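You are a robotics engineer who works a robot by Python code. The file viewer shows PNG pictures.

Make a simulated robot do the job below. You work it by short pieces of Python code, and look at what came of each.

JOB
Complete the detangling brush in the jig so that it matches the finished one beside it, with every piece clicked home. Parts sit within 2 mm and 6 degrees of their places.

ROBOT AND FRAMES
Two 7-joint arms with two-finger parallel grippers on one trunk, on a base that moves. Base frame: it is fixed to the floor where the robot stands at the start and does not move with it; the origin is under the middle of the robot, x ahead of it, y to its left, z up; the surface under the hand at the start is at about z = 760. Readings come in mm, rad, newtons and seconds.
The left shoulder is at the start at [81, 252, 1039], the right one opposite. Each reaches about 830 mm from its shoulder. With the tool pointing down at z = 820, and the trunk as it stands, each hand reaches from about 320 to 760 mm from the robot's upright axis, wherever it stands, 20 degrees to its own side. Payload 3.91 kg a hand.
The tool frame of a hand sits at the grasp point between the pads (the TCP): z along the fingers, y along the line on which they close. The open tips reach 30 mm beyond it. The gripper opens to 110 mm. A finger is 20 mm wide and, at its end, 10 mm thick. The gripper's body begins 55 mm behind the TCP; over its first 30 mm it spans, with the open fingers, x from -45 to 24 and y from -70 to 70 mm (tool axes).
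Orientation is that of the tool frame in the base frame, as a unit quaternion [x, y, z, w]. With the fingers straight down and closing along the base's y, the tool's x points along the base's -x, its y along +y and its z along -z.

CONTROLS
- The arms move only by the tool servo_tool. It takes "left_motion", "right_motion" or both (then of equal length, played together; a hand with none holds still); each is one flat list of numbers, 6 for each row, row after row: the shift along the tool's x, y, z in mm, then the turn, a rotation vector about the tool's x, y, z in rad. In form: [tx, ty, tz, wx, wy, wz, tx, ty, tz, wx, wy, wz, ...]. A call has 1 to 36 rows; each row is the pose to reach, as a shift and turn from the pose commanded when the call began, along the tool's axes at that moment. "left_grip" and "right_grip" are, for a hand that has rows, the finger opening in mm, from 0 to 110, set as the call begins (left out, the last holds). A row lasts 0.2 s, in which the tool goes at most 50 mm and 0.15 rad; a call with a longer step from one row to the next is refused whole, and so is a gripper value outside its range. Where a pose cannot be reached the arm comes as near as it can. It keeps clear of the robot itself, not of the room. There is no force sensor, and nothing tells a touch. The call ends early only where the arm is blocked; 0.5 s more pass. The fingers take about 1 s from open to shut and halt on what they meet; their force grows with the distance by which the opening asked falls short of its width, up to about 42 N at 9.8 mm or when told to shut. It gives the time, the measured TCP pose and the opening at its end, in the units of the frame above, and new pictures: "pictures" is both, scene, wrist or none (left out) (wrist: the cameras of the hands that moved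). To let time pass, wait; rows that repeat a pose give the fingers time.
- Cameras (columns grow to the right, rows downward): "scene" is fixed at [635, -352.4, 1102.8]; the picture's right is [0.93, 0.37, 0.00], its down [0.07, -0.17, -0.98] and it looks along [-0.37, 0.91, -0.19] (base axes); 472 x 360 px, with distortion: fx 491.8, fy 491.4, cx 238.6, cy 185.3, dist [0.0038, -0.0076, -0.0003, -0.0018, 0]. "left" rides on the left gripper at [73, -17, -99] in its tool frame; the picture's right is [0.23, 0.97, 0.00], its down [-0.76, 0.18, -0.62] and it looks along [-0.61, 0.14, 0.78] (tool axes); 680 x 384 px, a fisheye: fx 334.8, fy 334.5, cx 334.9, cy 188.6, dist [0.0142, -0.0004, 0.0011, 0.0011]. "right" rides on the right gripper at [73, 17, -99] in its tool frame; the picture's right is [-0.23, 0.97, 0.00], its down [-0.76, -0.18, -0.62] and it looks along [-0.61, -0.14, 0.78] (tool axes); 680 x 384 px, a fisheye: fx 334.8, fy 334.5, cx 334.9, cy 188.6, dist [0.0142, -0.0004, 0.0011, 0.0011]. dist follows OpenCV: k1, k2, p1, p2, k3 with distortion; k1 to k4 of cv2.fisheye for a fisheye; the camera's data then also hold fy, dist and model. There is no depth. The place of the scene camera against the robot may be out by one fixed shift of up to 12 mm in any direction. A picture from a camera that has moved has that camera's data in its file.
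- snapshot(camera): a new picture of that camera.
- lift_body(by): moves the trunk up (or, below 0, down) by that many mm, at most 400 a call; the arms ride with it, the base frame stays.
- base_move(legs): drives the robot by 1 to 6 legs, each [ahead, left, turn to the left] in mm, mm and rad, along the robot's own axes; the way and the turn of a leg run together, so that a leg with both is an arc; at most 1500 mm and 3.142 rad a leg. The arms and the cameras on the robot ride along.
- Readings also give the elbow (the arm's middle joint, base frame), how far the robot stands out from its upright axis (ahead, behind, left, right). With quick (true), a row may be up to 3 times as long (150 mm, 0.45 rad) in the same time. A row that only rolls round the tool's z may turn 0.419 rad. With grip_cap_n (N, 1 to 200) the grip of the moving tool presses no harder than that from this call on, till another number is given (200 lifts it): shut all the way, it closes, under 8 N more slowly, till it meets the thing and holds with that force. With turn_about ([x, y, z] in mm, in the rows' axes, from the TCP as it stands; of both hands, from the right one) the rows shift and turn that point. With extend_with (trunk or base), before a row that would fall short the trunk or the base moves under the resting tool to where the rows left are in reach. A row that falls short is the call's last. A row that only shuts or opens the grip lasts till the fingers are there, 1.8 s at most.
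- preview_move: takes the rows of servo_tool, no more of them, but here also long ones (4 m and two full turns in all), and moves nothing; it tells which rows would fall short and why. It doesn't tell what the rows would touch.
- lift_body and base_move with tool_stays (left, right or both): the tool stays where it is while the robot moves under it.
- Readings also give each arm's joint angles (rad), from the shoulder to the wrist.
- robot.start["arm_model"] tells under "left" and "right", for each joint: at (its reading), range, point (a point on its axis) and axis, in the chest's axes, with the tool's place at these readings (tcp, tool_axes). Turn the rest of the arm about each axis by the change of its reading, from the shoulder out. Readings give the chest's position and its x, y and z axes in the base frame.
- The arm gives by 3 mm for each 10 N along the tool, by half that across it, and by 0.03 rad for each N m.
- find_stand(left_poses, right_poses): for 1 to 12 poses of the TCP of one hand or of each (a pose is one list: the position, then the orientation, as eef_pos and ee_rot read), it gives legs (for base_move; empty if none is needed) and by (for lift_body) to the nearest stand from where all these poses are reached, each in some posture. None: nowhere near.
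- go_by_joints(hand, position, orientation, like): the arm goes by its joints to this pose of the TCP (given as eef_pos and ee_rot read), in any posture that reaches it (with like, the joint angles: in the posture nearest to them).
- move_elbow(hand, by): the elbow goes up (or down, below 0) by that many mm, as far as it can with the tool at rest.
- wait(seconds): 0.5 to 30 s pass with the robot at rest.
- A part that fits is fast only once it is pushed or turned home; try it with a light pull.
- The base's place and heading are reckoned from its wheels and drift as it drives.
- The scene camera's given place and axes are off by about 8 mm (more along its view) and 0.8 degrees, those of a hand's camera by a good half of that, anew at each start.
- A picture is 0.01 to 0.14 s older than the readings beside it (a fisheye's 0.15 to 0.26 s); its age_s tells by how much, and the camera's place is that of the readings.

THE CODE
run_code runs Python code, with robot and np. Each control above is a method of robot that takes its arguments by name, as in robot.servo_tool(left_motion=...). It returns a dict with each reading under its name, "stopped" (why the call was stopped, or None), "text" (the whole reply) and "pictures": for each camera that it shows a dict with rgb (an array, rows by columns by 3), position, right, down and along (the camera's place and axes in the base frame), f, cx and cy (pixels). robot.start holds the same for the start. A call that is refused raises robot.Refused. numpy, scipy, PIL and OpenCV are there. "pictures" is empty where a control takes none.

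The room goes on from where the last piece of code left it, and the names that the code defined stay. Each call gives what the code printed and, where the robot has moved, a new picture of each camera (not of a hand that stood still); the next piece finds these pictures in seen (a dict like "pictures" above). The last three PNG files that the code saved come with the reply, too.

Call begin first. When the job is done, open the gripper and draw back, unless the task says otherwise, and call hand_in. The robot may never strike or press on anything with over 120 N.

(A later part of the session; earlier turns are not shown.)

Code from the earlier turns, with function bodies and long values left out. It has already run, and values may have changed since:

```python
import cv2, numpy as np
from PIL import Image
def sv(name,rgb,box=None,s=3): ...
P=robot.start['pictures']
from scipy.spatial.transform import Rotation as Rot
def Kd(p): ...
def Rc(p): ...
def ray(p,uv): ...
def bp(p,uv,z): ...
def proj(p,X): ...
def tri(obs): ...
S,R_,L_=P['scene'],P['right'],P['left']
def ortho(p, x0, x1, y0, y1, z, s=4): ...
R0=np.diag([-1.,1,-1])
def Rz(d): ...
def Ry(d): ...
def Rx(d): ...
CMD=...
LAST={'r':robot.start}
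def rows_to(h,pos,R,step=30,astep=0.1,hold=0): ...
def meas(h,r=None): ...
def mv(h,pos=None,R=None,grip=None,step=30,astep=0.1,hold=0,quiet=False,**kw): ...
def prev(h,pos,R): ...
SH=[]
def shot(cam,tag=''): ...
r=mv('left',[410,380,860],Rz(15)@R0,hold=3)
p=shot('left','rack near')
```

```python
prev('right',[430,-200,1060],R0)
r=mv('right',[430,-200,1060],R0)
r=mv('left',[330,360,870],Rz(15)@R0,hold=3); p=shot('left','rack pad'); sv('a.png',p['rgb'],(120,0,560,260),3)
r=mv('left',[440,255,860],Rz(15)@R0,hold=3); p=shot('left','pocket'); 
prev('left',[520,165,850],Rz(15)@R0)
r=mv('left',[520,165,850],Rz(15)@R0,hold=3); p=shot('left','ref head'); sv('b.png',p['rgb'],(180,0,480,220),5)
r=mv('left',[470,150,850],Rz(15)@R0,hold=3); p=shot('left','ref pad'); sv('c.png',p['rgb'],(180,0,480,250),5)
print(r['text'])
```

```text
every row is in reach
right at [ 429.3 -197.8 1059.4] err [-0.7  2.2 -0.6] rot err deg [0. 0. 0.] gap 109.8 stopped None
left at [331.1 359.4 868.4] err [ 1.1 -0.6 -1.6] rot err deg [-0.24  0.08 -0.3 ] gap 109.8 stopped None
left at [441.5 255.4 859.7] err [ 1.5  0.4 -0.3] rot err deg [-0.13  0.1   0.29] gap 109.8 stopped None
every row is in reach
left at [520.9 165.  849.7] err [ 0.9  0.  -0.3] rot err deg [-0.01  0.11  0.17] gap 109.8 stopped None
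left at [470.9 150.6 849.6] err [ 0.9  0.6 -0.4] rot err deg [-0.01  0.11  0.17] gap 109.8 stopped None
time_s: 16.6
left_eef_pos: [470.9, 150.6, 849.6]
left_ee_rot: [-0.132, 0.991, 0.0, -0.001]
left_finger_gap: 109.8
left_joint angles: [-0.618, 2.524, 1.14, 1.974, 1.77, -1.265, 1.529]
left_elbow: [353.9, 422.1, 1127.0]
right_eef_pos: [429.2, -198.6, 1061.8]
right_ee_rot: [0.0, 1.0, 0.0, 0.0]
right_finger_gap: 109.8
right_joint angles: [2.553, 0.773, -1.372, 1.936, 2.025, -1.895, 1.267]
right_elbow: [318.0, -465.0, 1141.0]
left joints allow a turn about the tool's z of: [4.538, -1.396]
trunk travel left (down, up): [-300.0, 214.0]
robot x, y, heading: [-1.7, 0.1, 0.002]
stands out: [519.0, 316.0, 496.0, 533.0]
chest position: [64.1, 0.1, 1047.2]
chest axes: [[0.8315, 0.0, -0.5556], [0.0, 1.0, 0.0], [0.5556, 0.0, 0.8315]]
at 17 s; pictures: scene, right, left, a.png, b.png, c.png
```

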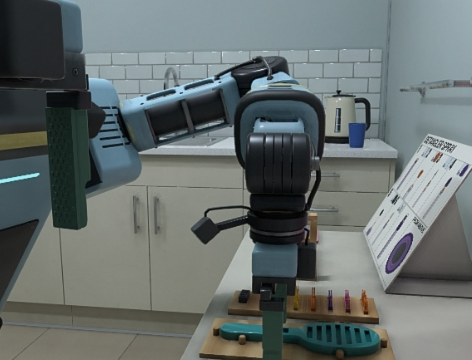

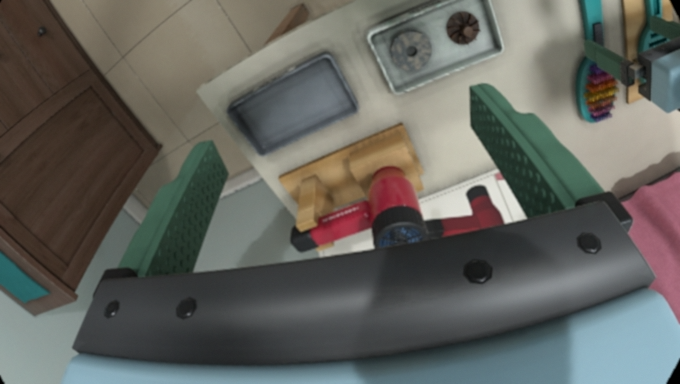

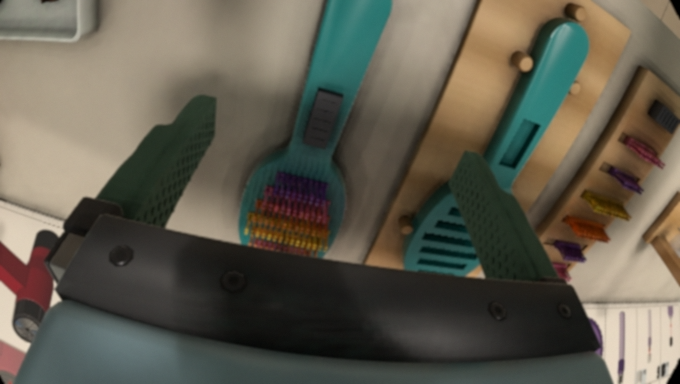

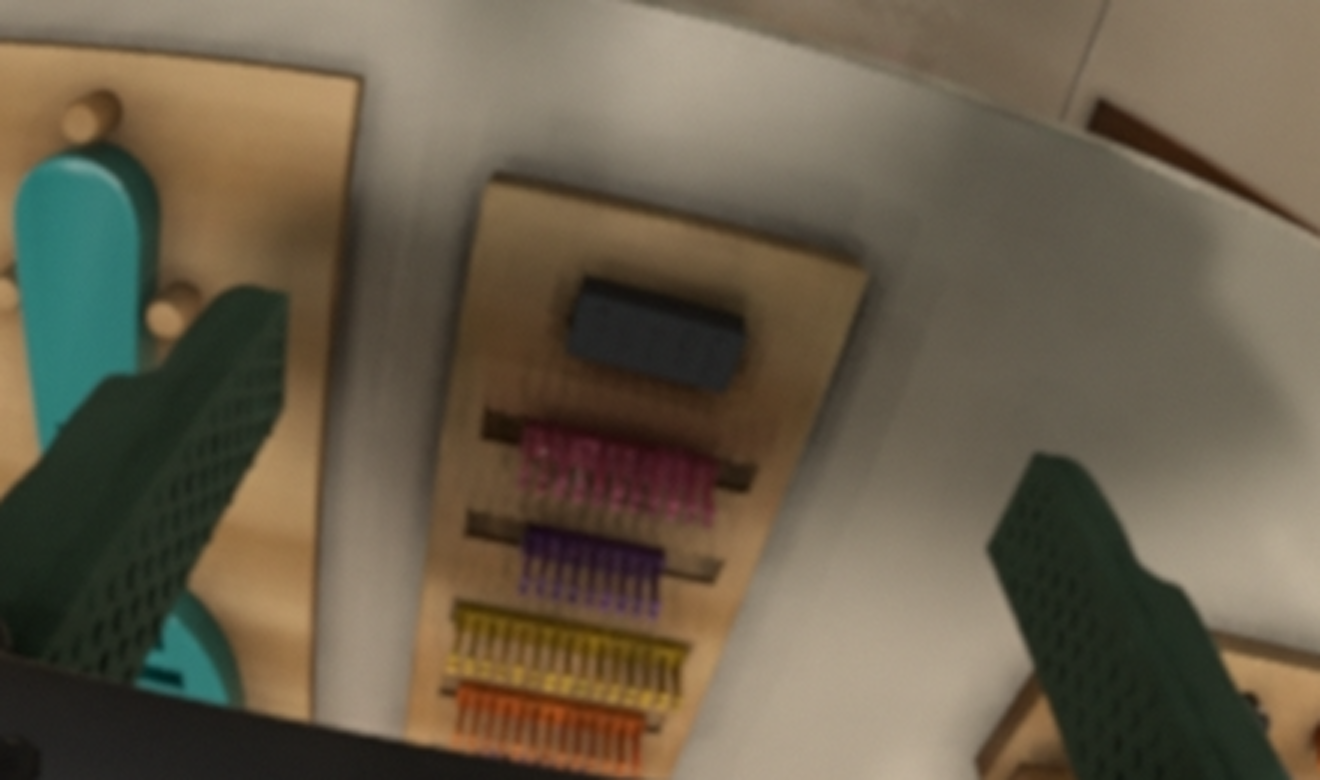

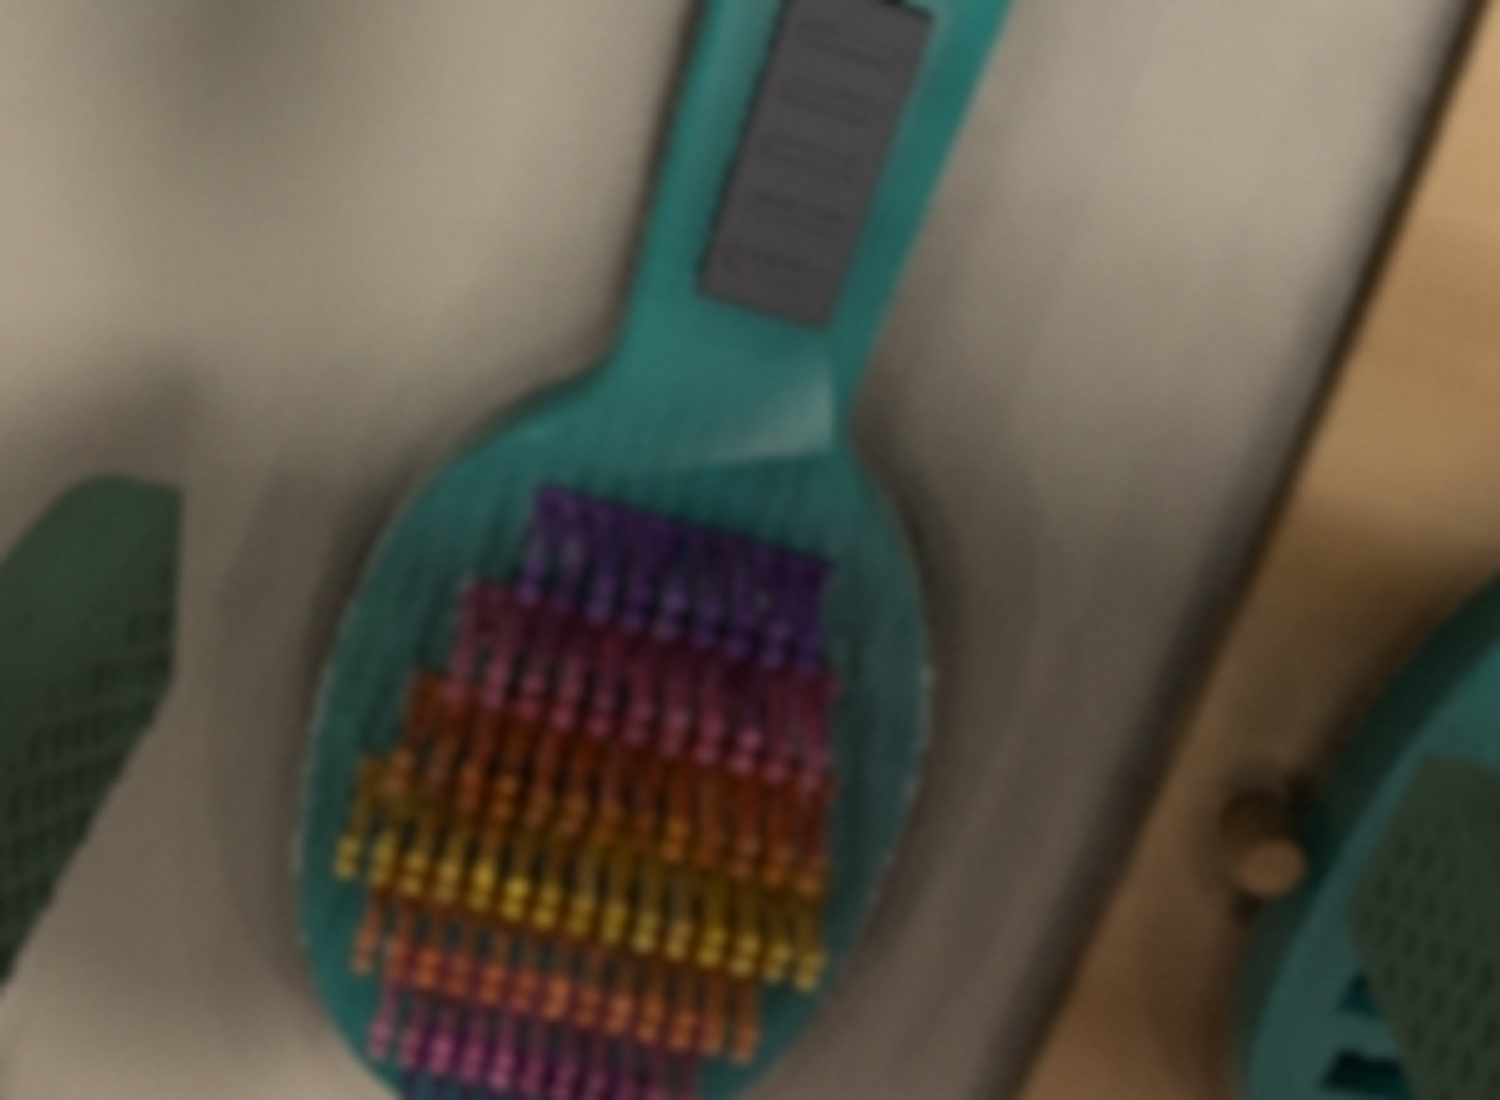

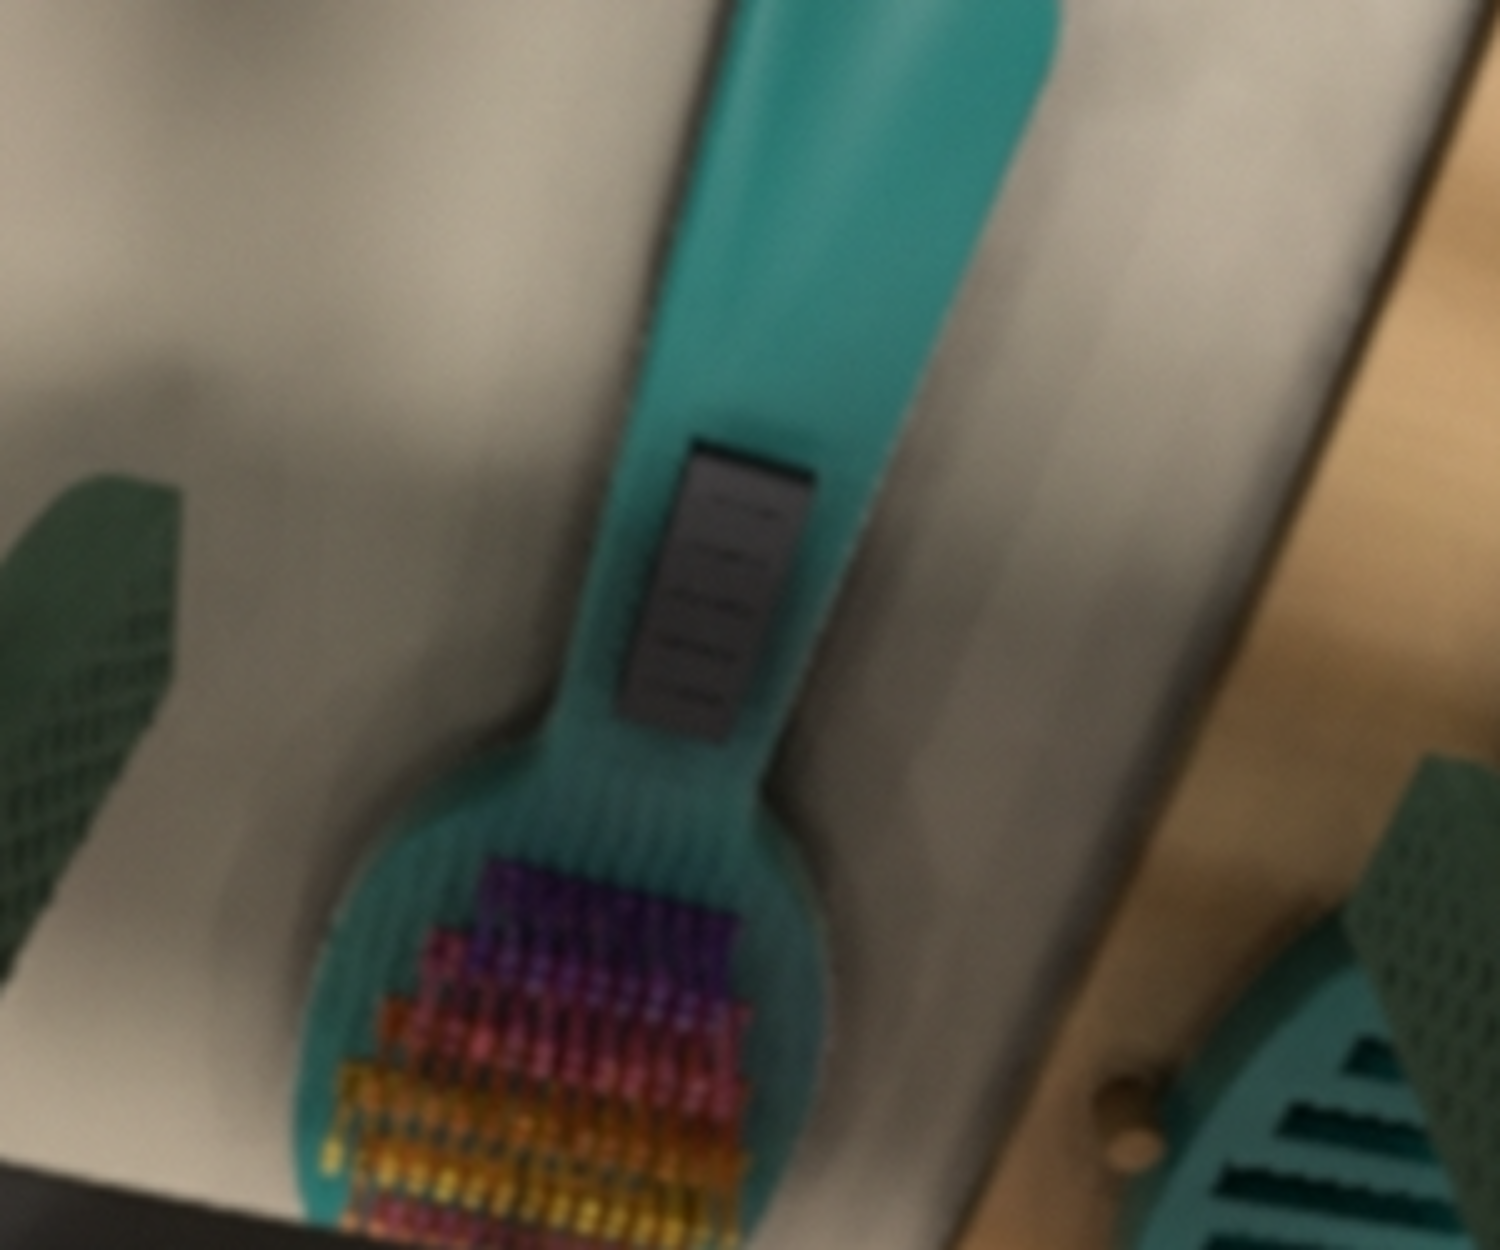

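```python
HC=np.array([515,281,775.])
def viewpose(T,R,off):  # T is seen at tool-frame offset off
    return T-R@np.array(off,float)
ims=[]
for yaw,tilt,off in [(15,0,(0,0,60)),(60,0,(0,0,70)),(105,0,(0,0,70)),(15,20,(0,0,80)),(15,-20,(0,0,80)),(-30,0,(0,0,70)),(-75,0,(0,0,70))]:
    R=Rz(yaw)@Ry(tilt)@R0
    pos=viewpose(HC,R,off)
    if yaw==15 and tilt==0: mv('left',[500,240,870],R)
    mv('left',pos,R,hold=4); p=shot('left',f'cal {yaw} {tilt}'); ims.append(p['rgb'][0:260,150:530])
ims.append(ims[0]*0)
Image.fromarray(np.vstack([np.hstack(ims[:4]),np.hstack(ims[4:])])).save('a.png')
print(LAST['r']['text'])
```

```text
left at [498.8 240.4 868.9] err [-1.2  0.4 -1.1] rot err deg [-0.13  0.1   0.17] gap 109.8 stopped None
left at [514.7 280.6 835.9] err [-0.3 -0.4  0.9] rot err deg [-0.01  0.11  0.17] gap 109.8 stopped None
left at [513.3 282.4 844.9] err [-1.7  1.4 -0.1] rot err deg [-0.11  0.2   0.1 ] gap 109.8 stopped None
left at [513.6 282.6 844.9] err [-1.4  1.6 -0.1] rot err deg [-0.16 -0.02 -0.3 ] gap 109.8 stopped None
left at [540.5 288.8 848.9] err [-0.93  0.72 -1.28] rot err deg [ 0.08 -0.13 -0.08] gap 109.8 stopped None
left at [488.6 274.  849.5] err [ 0.03  0.08 -0.68] rot err deg [-0.17 -0.24  0.02] gap 109.8 stopped None
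left at [513.2 282.3 844.1] err [-1.8  1.3 -0.9] rot err deg [-0.22  0.06  0.34] gap 109.8 stopped None
left at [514.8 281.6 845.3] err [-0.2  0.6  0.3] rot err deg [-0.02  0.16  0.27] gap 109.8 stopped None
time_s: 35.9
left_eef_pos: [514.8, 281.6, 845.3]
left_ee_rot: [0.607, 0.795, -0.001, -0.001]
left_finger_gap: 109.8
left_joint angles: [-0.663, 2.246, 1.127, 1.841, 1.719, -1.339, -0.424]
left_elbow: [302.0, 495.7, 1102.6]
right_eef_pos: [429.2, -198.6, 1061.7]
right_ee_rot: [0.0, 1.0, 0.0, 0.0]
right_finger_gap: 109.8
right_joint angles: [2.559, 0.778, -1.396, 1.943, 2.023, -1.876, 1.26]
right_elbow: [312.1, -467.2, 1145.8]
left joints allow a turn about the tool's z of: [2.443, -3.491]
trunk travel left (down, up): [-299.0, 216.0]
robot x, y, heading: [-1.7, 0.1, 0.002]
stands out: [585.0, 315.0, 572.0, 533.0]
chest position: [62.4, 0.9, 1050.9]
chest axes: [[0.8338, 0.0, -0.5521], [0.0, 1.0, 0.0], [0.5521, 0.0, 0.8338]]
at 36 s; pictures: scene, left, a.png
```

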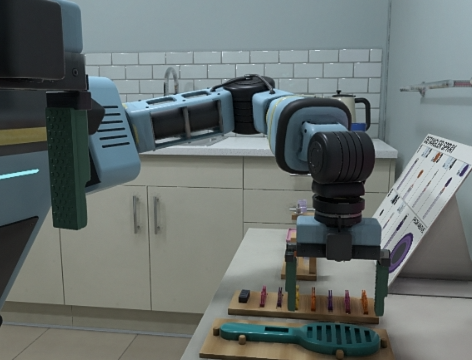

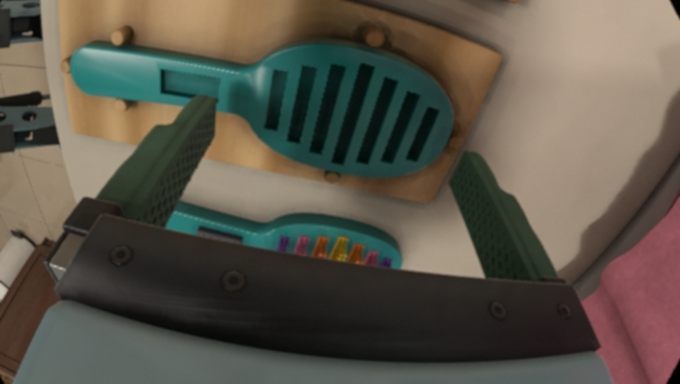

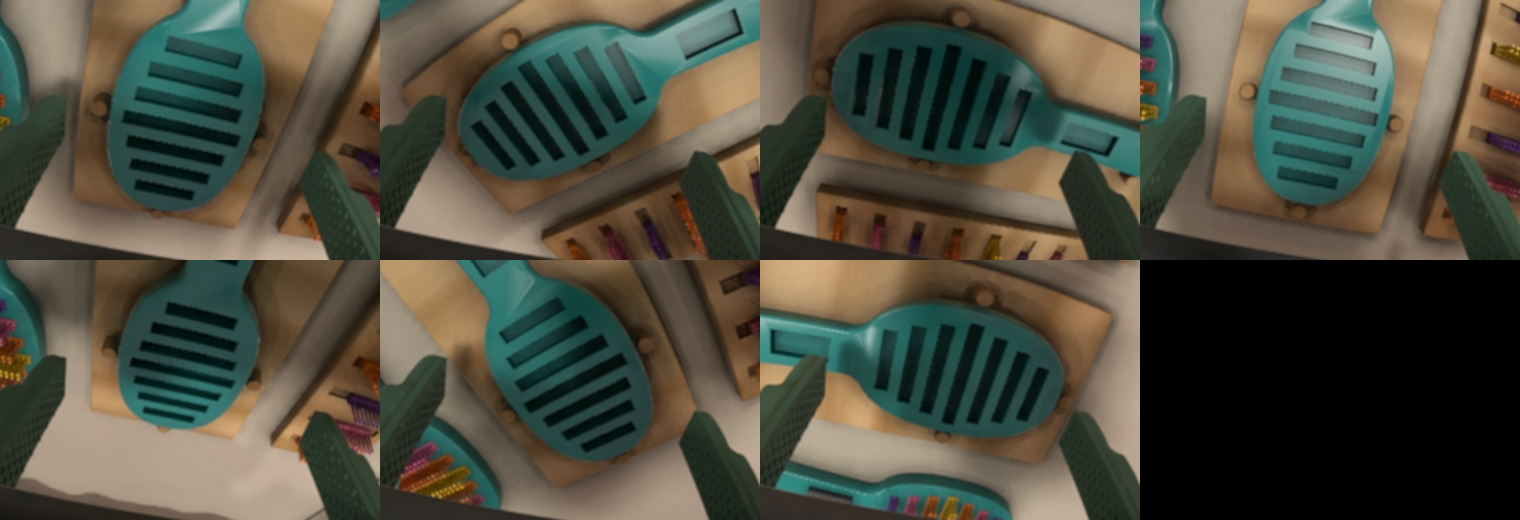

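```python
def orthoW(p,c,yaw,hu,hv,z,s=5,gain=1.0):
    # image right = +u (yaw dir), image up = +v
    us=np.arange(-hu,hu,1/s)+0.5/s; vs=np.arange(hv,-hv,-1/s)-0.5/s
    U,V=np.meshgrid(us,vs); Rr=Rz(yaw)
    X=np.c_[U.ravel(),V.ravel(),np.zeros(U.size)]@Rr.T+[c[0],c[1],z]
    uv=proj(p,X).astype(np.float32)
    im=cv2.remap(p['rgb'],uv[:,0].reshape(U.shape),uv[:,1].reshape(U.shape),cv2.INTER_CUBIC)
    return np.clip(im*gain,0,255).astype(np.uint8)
def grid(im,s,step=10):
    im=im.copy(); h,w=im.shape[:2]
    for k in range(-20,21):
        x=int(w/2+k*step*s); y=int(h/2+k*step*s)
        for kk in range(-20,21):
            cv2.circle(im,(x,int(h/2+kk*step*s)),1 if (k or kk) else 3,(255,255,255),-1)
    return im
for p in SH: print(p['i'],p['tag'])
ids=[1,8,9,10,11,12,13,14]
ims=[grid(orthoW(SH[i],(520,283),15,55,45,775,4,1.4),4) for i in ids]
Image.fromarray(np.vstack([np.hstack(ims[:4]),np.hstack(ims[4:])])).save('a.png')
```

```text
0 
1 head
2 rack far
3 rack near
4 rack pad
5 pocket
6 ref head
7 ref pad
8 cal 15 0
9 cal 60 0
10 cal 105 0
11 cal 15 20
12 cal 15 -20
13 cal -30 0
14 cal -75 0
at 36 s; pictures: a.png
```

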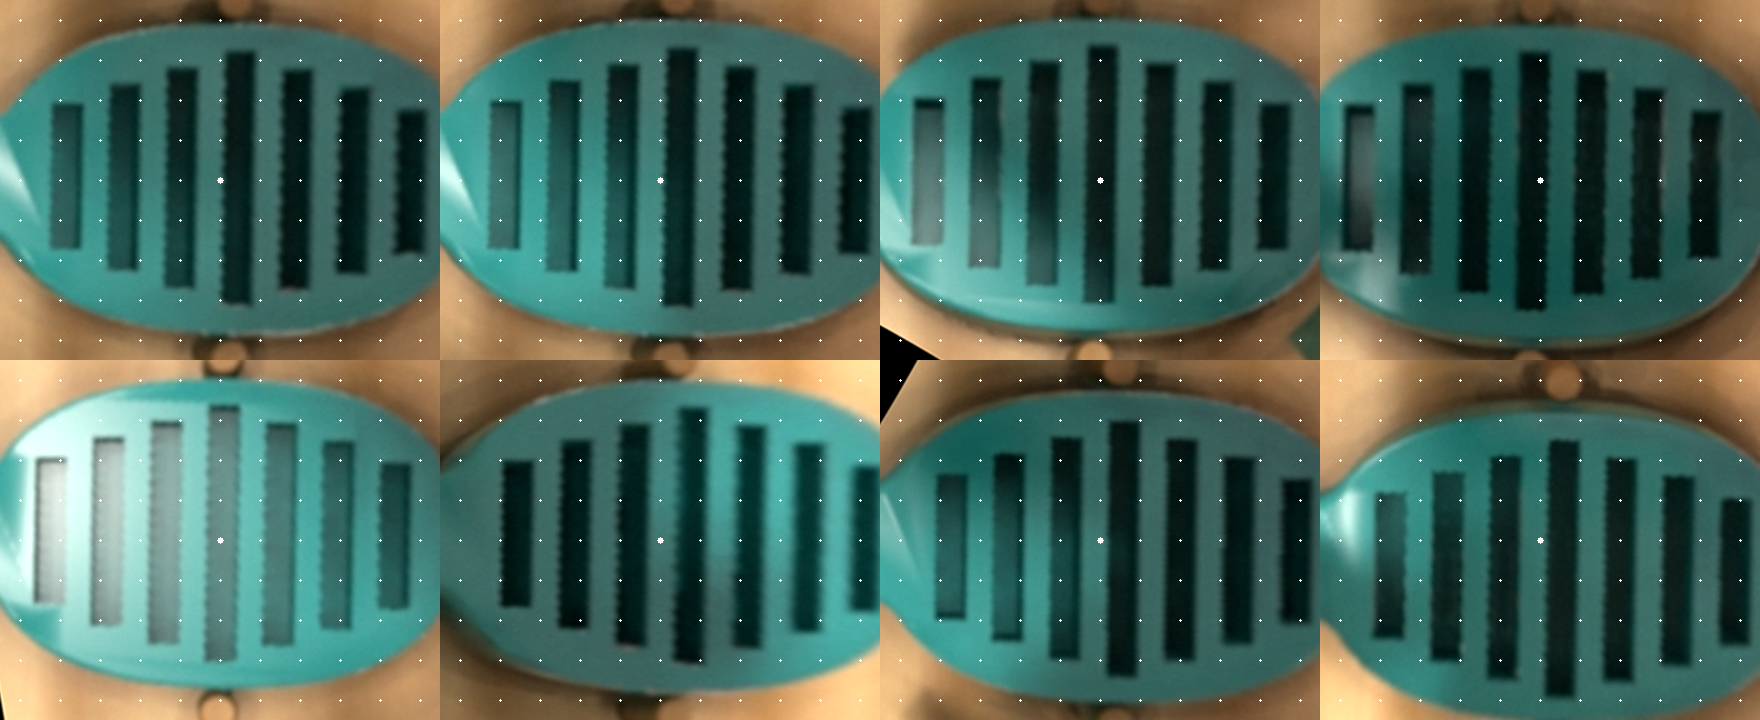

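```python
from scipy.optimize import least_squares
from scipy.ndimage import map_coordinates, gaussian_filter
def lin(im): return (im.astype(float)/255)**1.0
def samp(p,X,ch=None):
    uv=proj(p,X); 
    if 'g' not in p: p['g']=p['rgb'].astype(float)[:,:,1:].mean(2)
    g=p['g'] if ch is None else ch
    return map_coordinates(g,[uv[:,1],uv[:,0]],order=3 if False else 1,mode='nearest'),uv
def slot_edges(p,c,yaw,pitch,w,Ls,rng=1.8):
    # returns (uv, slot index, axis, sign)
    out=[];Rr=Rz(yaw);t=np.arange(-rng-1,rng+1.001,0.05)
    for k in range(7):
        L=Ls[abs(k-3)];u0=(k-3)*pitch
        items=[(0,s,np.array([u0+s*w/2,v,0]),2.0) for s in(-1,1) for v in np.linspace(-L/2+5,L/2-5,5)]+[(1,s,np.array([u0,s*L/2,0]),1.5) for s in(-1,1)]
        for ax,s,P0,hw in items:
            n=np.zeros(3);n[ax]=s;tg=np.zeros(3);tg[1-ax]=1
            prof=np.mean([samp(p,(P0+a*tg+t[:,None]*n)@Rr.T+c)[0] for a in np.linspace(-hw,hw,9)],0)
            g=np.gradient(gaussian_filter(prof,6)); m=np.abs(t)<=rng; j=np.argmax(np.where(m,g,-1e9))
            if abs(t[j])>rng-0.1 or g[j]<0.35: continue
            uv=proj(p,(P0+t[j]*n)@Rr.T+c)[0]
            if not(3<uv[0]<676 and 3<uv[1]<235): continue
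            out.append((uv,k,ax,s,g[j]))
    return out
init={1:(238-220,180-178),8:(680-660,180-177),9:(1100-1100,180-174),10:(1533-1540,180-181),11:(222-220,540-533),12:(691-660,540-535),13:(1122-1100,540-548),14:(1562-1540,540-568)}
OBS={}
for i,(a,b) in init.items():
    c=np.array([520,283,775.])+Rz(15)@[a/4,b/4,0]
    OBS[i]=slot_edges(SH[i],c,14,14.35,7.6,[64,55.5,47.3,36.5]);print(i,len(OBS[i]))
def corr(p,he):
    q=dict(p);R=Rc(p)
    U,_,Vt=np.linalg.svd(R);R=U@Vt
    q['position']=np.array(p['position'])+R@he[:3]
    R2=R@Rot.from_rotvec(np.radians(he[3:6])).as_matrix()
    q['right'],q['down'],q['along']=R2.T
    return q
def resid(x,detail=False):
    he=x[:6];c=x[6:9];yaw=x[9];pitch=x[10];w=x[11];Ls=x[12:16];res=[]
    for i,ob in OBS.items():
        q=corr(SH[i],he);uv=np.array([o[0] for o in ob]);k=np.array([o[1] for o in ob]);ax=np.array([o[2] for o in ob]);s=np.array([o[3] for o in ob])
        X=(bp(q,uv,c[2])-c)@Rz(yaw)
        r=np.where(ax==0,X[:,0]-((k-3)*pitch+s*w/2),X[:,1]-s*Ls[np.abs(k-3)]/2)
        if detail: print(i,'u mean',r[ax==0].mean().round(2),'sd',r[ax==0].std().round(2),'v mean',r[ax==1].mean().round(2),'sd',r[ax==1].std().round(2))
        res.append(r*np.where(ax==0,0.5,1))
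    return np.r_[np.concatenate(res),he[:3]/4*0.2,he[3:]/0.5*0.2]
x0=np.r_[np.zeros(6),520,283,785,14,13.5,7,60,52,44,34]
sol=least_squares(resid,x0,loss='soft_l1',f_scale=0.2);print(sol.x);resid(sol.x,True);XS=sol.x
```

```text
1 84
8 84
9 84
10 82
11 84
12 84
13 84
14 84
[ -2.19  -1.37  15.1    0.75  -0.01  -0.72 521.39 280.6  782.59  14.72  12.59   6.65  55.88  48.46  41.12  31.78]
1 u mean 0.37 sd 0.13 v mean -0.09 sd 0.16
8 u mean 0.11 sd 0.1 v mean -0.17 sd 0.15
9 u mean -0.53 sd 0.14 v mean -0.05 sd 0.08
10 u mean 0.31 sd 0.16 v mean 0.18 sd 0.14
11 u mean -0.09 sd 0.27 v mean 0.97 sd 0.3
12 u mean -0.09 sd 0.28 v mean 0.07 sd 0.17
13 u mean -0.56 sd 0.28 v mean 0.09 sd 0.16
14 u mean 0.15 sd 0.12 v mean -1.27 sd 0.05
at 36 s; pictures: none, as the robot has not moved
```

```python
p=SH[8]
tipsT=np.array([[10,-54.9,30],[-10,-54.9,30],[10,54.9,30],[-10,54.9,30]])
for he in (np.zeros(6),XS[:6]):
    print(proj(corr(p,he),tipsT@p['tR'].T+p['tp']))
for p in SH[1:]:
    print(p['i'],p['tR'].T@(p['position']-p['tp']),p['tR'].T@p['along']*100,p['age_s'])
p=SH[6]
def crop(p,box,s=8,gain=1.0,ticks=10):
    x0,y0,x1,y1=box
    im=cv2.resize(np.clip(p['rgb'][y0:y1,x0:x1]*float(gain),0,255).astype(np.uint8),None,fx=s,fy=s,interpolation=cv2.INTER_CUBIC)
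    if ticks:
        for x in range((x0//ticks+1)*ticks,x1,ticks):
            X=int((x-x0+0.5)*s);cv2.line(im,(X,0),(X,6),(255,255,255),1);cv2.putText(im,str(x),(X-12,18),0,0.4,(255,255,255),1)
            for y in range((y0//ticks+1)*ticks,y1,ticks): cv2.circle(im,(X,int((y-y0+0.5)*s)),1,(255,255,255),-1)
        for y in range((y0//ticks+1)*ticks,y1,ticks):
            Y=int((y-y0+0.5)*s);cv2.putText(im,str(y),(0,Y+4),0,0.4,(255,255,255),1)
    return im
def save(n,im): Image.fromarray(im).save(n)
save('a.png',np.hstack([crop(SH[2],(160,80,240,160),9,1.5),crop(SH[2],(430,135,510,215),9,1.5)]))
```

```text
[[213.46  96.86]
 [211.78 136.27]
 [452.67 146.51]
 [436.35 179.67]]
[[206.65  92.43]
 [204.65 136.48]
 [469.87 151.46]
 [450.74 187.54]]
1 [ 74.05 -17.12 -99.05] [-60.72  14.46  78.14] 0.2
2 [ 72.68 -17.95 -98.25] [-60.7   14.25  78.19] 0.216
3 [ 73.78 -16.63 -98.86] [-60.69  14.33  78.18] 0.216
4 [ 73.86 -16.92 -98.25] [-60.7   14.17  78.2 ] 0.214
5 [ 73.63 -17.63 -99.2 ] [-60.72  14.23  78.17] 0.197
6 [ 71.97 -16.67 -99.06] [-60.74  14.3   78.14] 0.213
7 [ 72.35 -16.15 -99.16] [-60.61  14.47  78.21] 0.212
8 [ 73.03 -16.38 -98.96] [-60.67  14.26  78.2 ] 0.211
9 [ 73.38 -17.81 -97.98] [-60.87  14.17  78.07] 0.21
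10 [ 73.64 -18.35 -98.8 ] [-60.69  14.13  78.22] 0.21
11 [ 73.09 -16.28 -99.72] [-60.6   14.14  78.27] 0.208
12 [ 72.81 -16.38 -98.62] [-60.67  14.14  78.23] 0.207
13 [ 72.1  -17.67 -98.01] [-60.68  14.31  78.2 ] 0.206
14 [ 72.43 -16.37 -98.23] [-60.91  13.91  78.08] 0.205
at 36 s; pictures: a.png
```

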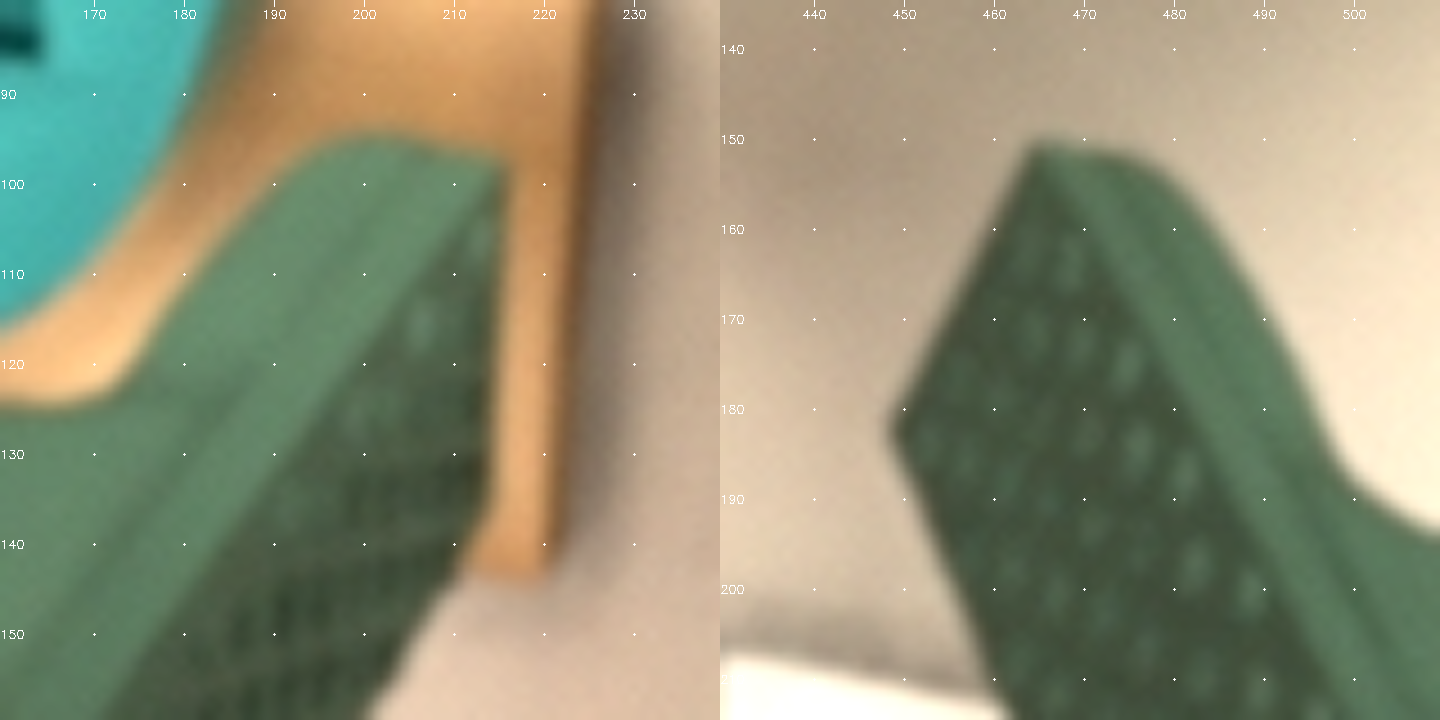

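```python
def shot(cam,tag='',settle=0.5):
    if settle: LAST['r']=robot.wait(seconds=settle)
    r=robot.snapshot(camera=cam); p=dict(r['pictures'][cam]); p['cam']=cam;p['tag']=tag
    rr=LAST['r']
    if cam!='scene': p['tp'],p['tR']=meas(cam,rr); p['gap']=rr[cam+'_finger_gap']
    SH.append(p); p['i']=len(SH)-1
    return p
for k in range(3):
    p=shot('left','rep');print(p['tp'],p['position'],p['tR'].T@(p['position']-p['tp']),p['tR'].T@p['along']*100)
Rw=Rz(15)@R0
mv('left',[515,281,860],Rw)
ims=[]
for d in [(0,0,930),(-45,0,900),(-20,40,900),(-20,-40,900),(10,0,830),(0,22,830),(0,-22,830),(-10,0,850)]:
    pos=np.array([521,281,0])+Rz(15)@np.array(d,float)
    mv('left',pos,Rw,hold=1); p=shot('left',f'cal {d}'); ims.append(p['rgb'][0:260,150:530])
    print('   ',p['i'],p['tp'],p['tR'].T@(p['position']-p['tp']))
Image.fromarray(np.vstack([np.hstack(ims[:4]),np.hstack(ims[4:])])).save('a.png')
```

```text
[514.8 281.6 845.3] [480.1 347.2 943.6] [ 72.46 -16.47 -98.23] [-60.9   13.94  78.08]
[514.8 281.6 845.3] [480.1 347.2 943.6] [ 72.46 -16.47 -98.23] [-60.9   13.94  78.08]
[514.8 281.6 845.3] [480.1 347.2 943.6] [ 72.46 -16.47 -98.23] [-60.89  13.94  78.08]
left at [515.1 282.1 859.8] err [ 0.1  1.1 -0.2] rot err deg [ 0.13 -0.1   0.06] gap 109.8 stopped None
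left at [520.6 282.6 930. ] err [-0.4  1.6  0. ] rot err deg [ 0.13 -0.1  -0.3 ] gap 109.8 stopped None
    18 [520.9 282.5 929.5] [ 72.8  -17.27 -97.89]
left at [478.1 269.5 898.6] err [ 0.57  0.15 -1.4 ] rot err deg [ 0.14 -0.21 -0.18] gap 109.8 stopped None
    19 [478.1 269.6 898.5] [ 73.07 -18.33 -99.5 ]
left at [491.4 316.7 899.1] err [ 0.07  2.24 -0.9 ] rot err deg [ 0.13 -0.1  -0.3 ] gap 109.8 stopped None
    20 [491.3 316.7 899. ] [ 74.02 -17.98 -99.  ]
left at [513.5 237.4 898.1] err [ 1.47  0.21 -1.9 ] rot err deg [ 0.13 -0.1  -0.18] gap 109.8 stopped None
    21 [513.5 237.2 898. ] [ 72.91 -16.51 -99.09]
left at [530.3 284.6 828.9] err [-0.36  1.01 -1.1 ] rot err deg [ 0.   0.  -0.3] gap 109.8 stopped None
    22 [530.  284.2 829.4] [ 73.61 -16.43 -99.99]
left at [514.5 302.6 830.3] err [-0.81  0.35  0.3 ] rot err deg [ 0.13 -0.1  -0.3 ] gap 109.8 stopped None
    23 [514.3 302.8 830.3] [ 73.16 -17.07 -98.49]
left at [527.9 259.3 828.4] err [ 1.21 -0.45 -1.6 ] rot err deg [ 0.11  0.01 -0.18] gap 109.8 stopped None
    24 [528.  259.2 828.5] [ 73.45 -16.99 -99.99]
left at [512.3 278.6 850.8] err [0.96 0.19 0.8 ] rot err deg [ 0.13 -0.1  -0.3 ] gap 109.8 stopped None
    25 [512.3 278.6 850.8] [ 75.33 -17.85 -97.3 ]
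at 53 s; pictures: scene, left, a.png
```

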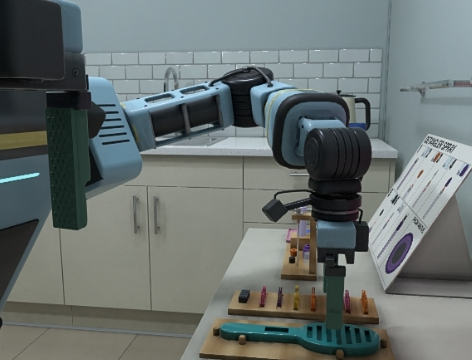

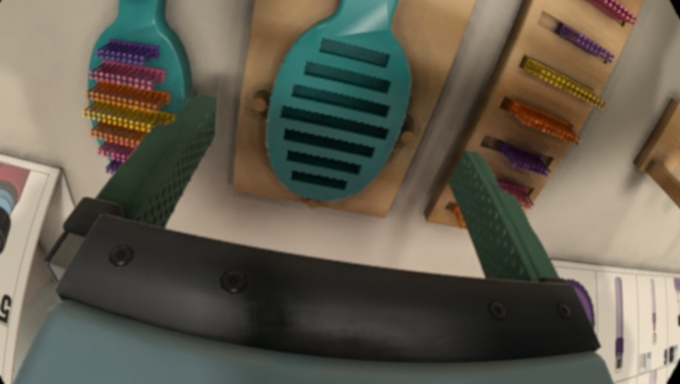

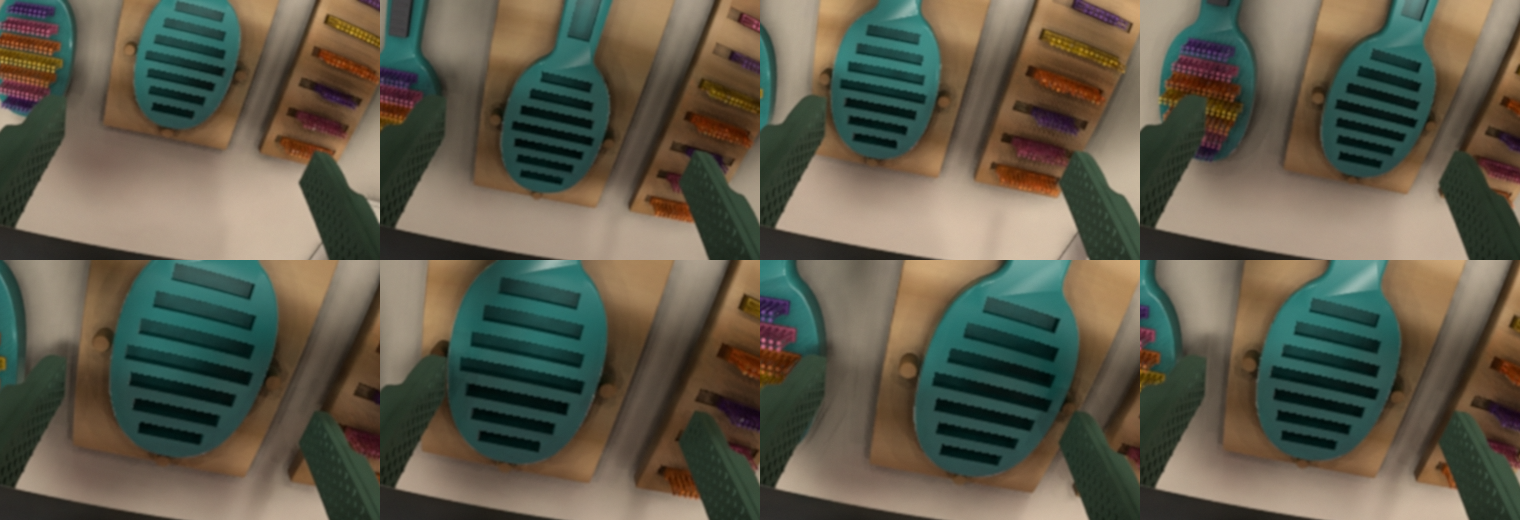

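```python
# nominal camera in tool frame
ok=[p for p in SH if p['cam']=='left']
tc=np.mean([p['tR'].T@(p['position']-p['tp']) for p in ok],0);print(tc)
Rm=np.mean([p['tR'].T@Rc(p) for p in ok],0);U,_,Vt=np.linalg.svd(Rm);Rtc=U@Vt;print(np.round(Rtc*100,2))
tc=np.array([73.2,-17.1,-98.9])
def orth(R): U,_,Vt=np.linalg.svd(R);return U@Vt
def toolpose(p):
    R=orth(0.5*(orth(Rc(p))@Rtc.T+p['tR']))
    return 0.5*(p['tp']+p['position']-R@tc),R
def camfrom(p,tp,tR,he):
    q=dict(p);q['position']=tp+tR@(tc+Rtc@he[:3]);R2=tR@Rtc@Rot.from_rotvec(np.radians(he[3:6])).as_matrix()
    q['right'],q['down'],q['along']=R2.T;return q
for p in SH: p['T']=toolpose(p)
def refine_obs(ids,he,x):
    for i in ids:
        p=SH[i];q=camfrom(p,*p['T'],he);c=x[:3].copy()
        # coarse shift search
        best=None
        for du in np.arange(-5,5.1,1):
            for dv in np.arange(-5,5.1,1):
                pts=[];sg=[]
                for k in range(7):
                    L=x[6:10][abs(k-3)];u0=(k-3)*x[4]
                    for s in(-1,1):
                        pts+=[[u0+s*(x[5]/2+1),0,0],[u0+s*(x[5]/2-1),0,0],[u0,s*(L/2+1),0],[u0,s*(L/2-1),0]];sg+=[1,-1,1,-1]
                sc=samp(q,(np.array(pts)+[du,dv,0])@Rz(x[3]).T+c)[0]@np.array(sg)
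                if best is None or sc>best[0]: best=(sc,du,dv)
        OBS[i]=slot_edges(q,c+Rz(x[3])@[best[1],best[2],0],x[3],x[4],x[5],x[6:10],2.0);print(i,best[1:],len(OBS[i]),end='; ')
refine_obs(range(18,26),XS[:6],XS[6:16])
tipsUV=np.array([[216,97],[214.3,136.5],[464,150],[448,182]])
def resid2(x,detail=False,wf=1):
    he=x[:6];c=x[6:9];yaw=x[9];pitch=x[10];w=x[11];Ls=x[12:16];res=[]
    D=x[16:].reshape(-1,6)
    for (i,ob),d in zip(OBS.items(),D):
        tp,tR=SH[i]['T']
        q=camfrom(SH[i],tp+d[:3],Rot.from_rotvec(np.radians(d[3:])).as_matrix()@tR,he);uv=np.array([o[0] for o in ob]);k=np.array([o[1] for o in ob]);ax=np.array([o[2] for o in ob]);s=np.array([o[3] for o in ob])
        X=(bp(q,uv,c[2])-c)@Rz(yaw)
        r=np.where(ax==0,X[:,0]-((k-3)*pitch+s*w/2),X[:,1]-s*Ls[np.abs(k-3)]/2)
        if detail: print(i,SH[i]['tag'],'sd',r[ax==0].std().round(2),r[ax==1].std().round(2),d)
        res.append(r/np.where(ax==0,0.4,0.25))
    q=camfrom(SH[1],np.zeros(3),np.eye(3),he);rt=proj(q,tipsT)-tipsUV
    if detail: print('tips',rt.ravel())
    return np.r_[np.concatenate(res),he[:3]/5,he[3:]/0.5,(D/[.4,.4,.4,.08,.08,.08]).ravel(),rt.ravel()/0.8*wf]
for wf in (0,1):
    x0=np.r_[XS,np.zeros(6*len(OBS))]
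    sol=least_squares(resid2,x0,kwargs=dict(wf=wf));print(sol.x[:16]);resid2(sol.x,True)
XS2=sol.x
```

```text
[ 73.11 -17.1  -98.75]
[[ 22.76 -76.14 -60.7 ]
 [ 97.38  17.77  14.22]
 [ -0.03 -62.34  78.19]]
18 (np.float64(2.0), np.float64(-1.0)) 83; 19 (np.float64(-1.0), np.float64(-1.0)) 84; 20 (np.float64(0.0), np.float64(3.0)) 84; 21 (np.float64(0.0), np.float64(-3.0)) 84; 22 (np.float64(1.0), np.float64(-1.0)) 84; 23 (np.float64(0.0), np.float64(1.0)) 84; 24 (np.float64(0.0), np.float64(-2.0)) 84; 25 (np.float64(0.0), np.float64(0.0)) 84; [ -2.8    0.22   4.85   0.4    0.03  -0.31 521.65 280.09 783.47  14.36  13.34   7.02  59.21  51.33  43.54  33.64]
1 head sd 0.1 0.19 [-0.74 -0.03  0.28  0.01  0.02  0.01]
8 cal 15 0 sd 0.11 0.15 [-0.06  0.36 -0.53  0.01  0.02 -0.  ]
9 cal 60 0 sd 0.14 0.1 [ 0.77  0.01 -0.28 -0.01 -0.04 -0.03]
10 cal 105 0 sd 0.17 0.12 [ 0.13 -0.32 -0.3  -0.03 -0.02  0.  ]
11 cal 15 20 sd 0.23 0.15 [ 0.37 -0.68 -0.37 -0.03 -0.03  0.02]
12 cal 15 -20 sd 0.25 0.11 [ 0.22 -0.05  0.46  0.01 -0.02  0.  ]
13 cal -30 0 sd 0.12 0.07 [ 0.49 -0.65  0.46 -0.01 -0.04 -0.05]
14 cal -75 0 sd 0.11 0.07 [-0.18  0.05 -0.03  0.01  0.01 -0.03]
18 cal (0, 0, 930) sd 0.16 0.25 [-0.83 -0.02 -0.32  0.01  0.08  0.03]
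19 cal (-45, 0, 900) sd 0.16 0.13 [-0.33  0.81  0.1   0.07  0.04  0.04]
20 cal (-20, 40, 900) sd 0.12 0.34 [ 0.22 -1.05  0.44 -0.1  -0.04 -0.05]
21 cal (-20, -40, 900) sd 0.14 0.1 [-0.25  0.38  0.41  0.05 -0.    0.01]
22 cal (10, 0, 830) sd 0.13 0.13 [-0.03  0.72 -0.05  0.02 -0.    0.01]
23 cal (0, 22, 830) sd 0.1 0.21 [ 0.24 -0.19 -0.04 -0.   -0.02  0.  ]
24 cal (0, -22, 830) sd 0.1 0.1 [-0.22  0.64 -0.2   0.01 -0.01  0.01]
25 cal (-10, 0, 850) sd 0.1 0.14 [ 0.19  0.02 -0.04  0.   -0.01  0.04]
tips [ 1.84 -1.76  1.24 -0.3  -0.73 -1.58 -2.08  0.33]
[ -2.57  -0.36   5.97   0.39  -0.07  -0.19 521.64 280.11 782.77  14.2   13.29   7.    59.03  51.18  43.4   33.53]
1 head sd 0.1 0.19 [-0.73 -0.03  0.27  0.01  0.02  0.01]
8 cal 15 0 sd 0.11 0.14 [-0.06  0.35 -0.47  0.01  0.02 -0.  ]
9 cal 60 0 sd 0.14 0.1 [ 0.81 -0.01 -0.24 -0.01 -0.04 -0.03]
10 cal 105 0 sd 0.17 0.12 [ 0.19 -0.31 -0.26 -0.03 -0.03  0.  ]
11 cal 15 20 sd 0.23 0.15 [ 0.58 -0.65 -0.37 -0.03 -0.04  0.02]
12 cal 15 -20 sd 0.25 0.11 [ 0.02 -0.1   0.39  0.   -0.02  0.  ]
13 cal -30 0 sd 0.12 0.07 [ 0.47 -0.63  0.49 -0.01 -0.04 -0.05]
14 cal -75 0 sd 0.11 0.07 [-0.19  0.1  -0.01  0.02  0.01 -0.03]
18 cal (0, 0, 930) sd 0.16 0.25 [-0.87 -0.06 -0.43  0.    0.09  0.03]
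19 cal (-45, 0, 900) sd 0.16 0.12 [-0.29  0.9   0.04  0.07  0.04  0.04]
20 cal (-20, 40, 900) sd 0.12 0.33 [ 0.33 -1.1   0.38 -0.11 -0.04 -0.04]
21 cal (-20, -40, 900) sd 0.14 0.1 [-0.37  0.46  0.33  0.05  0.01  0.02]
22 cal (10, 0, 830) sd 0.13 0.13 [-0.06  0.66  0.01  0.02 -0.    0.01]
23 cal (0, 22, 830) sd 0.1 0.21 [ 0.29 -0.26  0.04 -0.   -0.02  0.01]
24 cal (0, -22, 830) sd 0.1 0.09 [-0.31  0.67 -0.14  0.01 -0.01  0.01]
25 cal (-10, 0, 850) sd 0.1 0.14 [ 0.18  0.02 -0.02  0.   -0.01  0.04]
tips [ 0.69 -0.86  0.31  0.87  0.23 -0.94 -1.21  1.2 ]
at 53 s; pictures: none, as the robot has not moved
```

```python
HE=XS2[:6].copy(); BC=XS2[6:9].copy(); BY=XS2[9]; PITCH=XS2[10]; SW=XS2[11]; SL=XS2[12:16].copy()
_shot0=shot
def shot(cam,tag='',settle=0.5):
    p=_shot0(cam,tag,settle)
    if cam=='left':
        p['T']=toolpose(p); p['cmd']=(CMD['left'][0].copy(),CMD['left'][1].copy())
    return p
def cam(p): return camfrom(p,*p['T'],HE)
RC=np.array([462,394,770.])
Rw=Rz(BY)@R0
mv('left',[512,281,870],Rw)
ids=[]
for u in (70,20,-30,-80,-120):
    pos=RC+Rz(15)@[u,0,0];pos[2]=835
    if u==70: mv('left',pos+[0,0,35],Rw)
    mv('left',pos,Rw,hold=1);p=shot('left',f'rack {u}');ids.append(p['i'])
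print(ids)
save('a.png',np.vstack([np.hstack([crop(SH[i],(230,0,450,260),3,1.3,0) for i in ids[:3]])]))
save('b.png',np.vstack([np.hstack([crop(SH[i],(230,0,450,260),3,1.3,0) for i in ids[3:]])]))
save('c.png',np.vstack([grid(orthoW(cam(SH[i]),RC,15,140,45,772,4,1.3),4) for i in ids]))
```

```text
left at [512.3 279.7 868.8] err [ 0.3 -1.3 -1.2] rot err deg [ 0.13 -0.1   0.05] gap 109.8 stopped None
left at [530.6 412.2 868.5] err [ 0.99  0.08 -1.5 ] rot err deg [ 0.01 -0.11  0.05] gap 109.8 stopped None
left at [529.2 411.8 833.6] err [-0.41 -0.32 -1.4 ] rot err deg [0.11 0.01 0.05] gap 109.8 stopped None
left at [482.8 399.  835.1] err [ 1.48 -0.18  0.1 ] rot err deg [ 0.14 -0.21  0.17] gap 109.8 stopped None
left at [432.3 386.7 834.9] err [-0.72  0.46 -0.1 ] rot err deg [ 0.27 -0.31  0.28] gap 109.8 stopped None
left at [384.9 373.  834.4] err [ 0.17 -0.29 -0.6 ] rot err deg [ 0.13 -0.1   0.17] gap 109.8 stopped None
left at [346.2 363.4 833.8] err [ 0.11  0.46 -1.2 ] rot err deg [ 0.14 -0.21  0.05] gap 109.8 stopped None
[26, 27, 28, 29, 30]
at 61 s; pictures: scene, left, a.png, b.png, c.png
```

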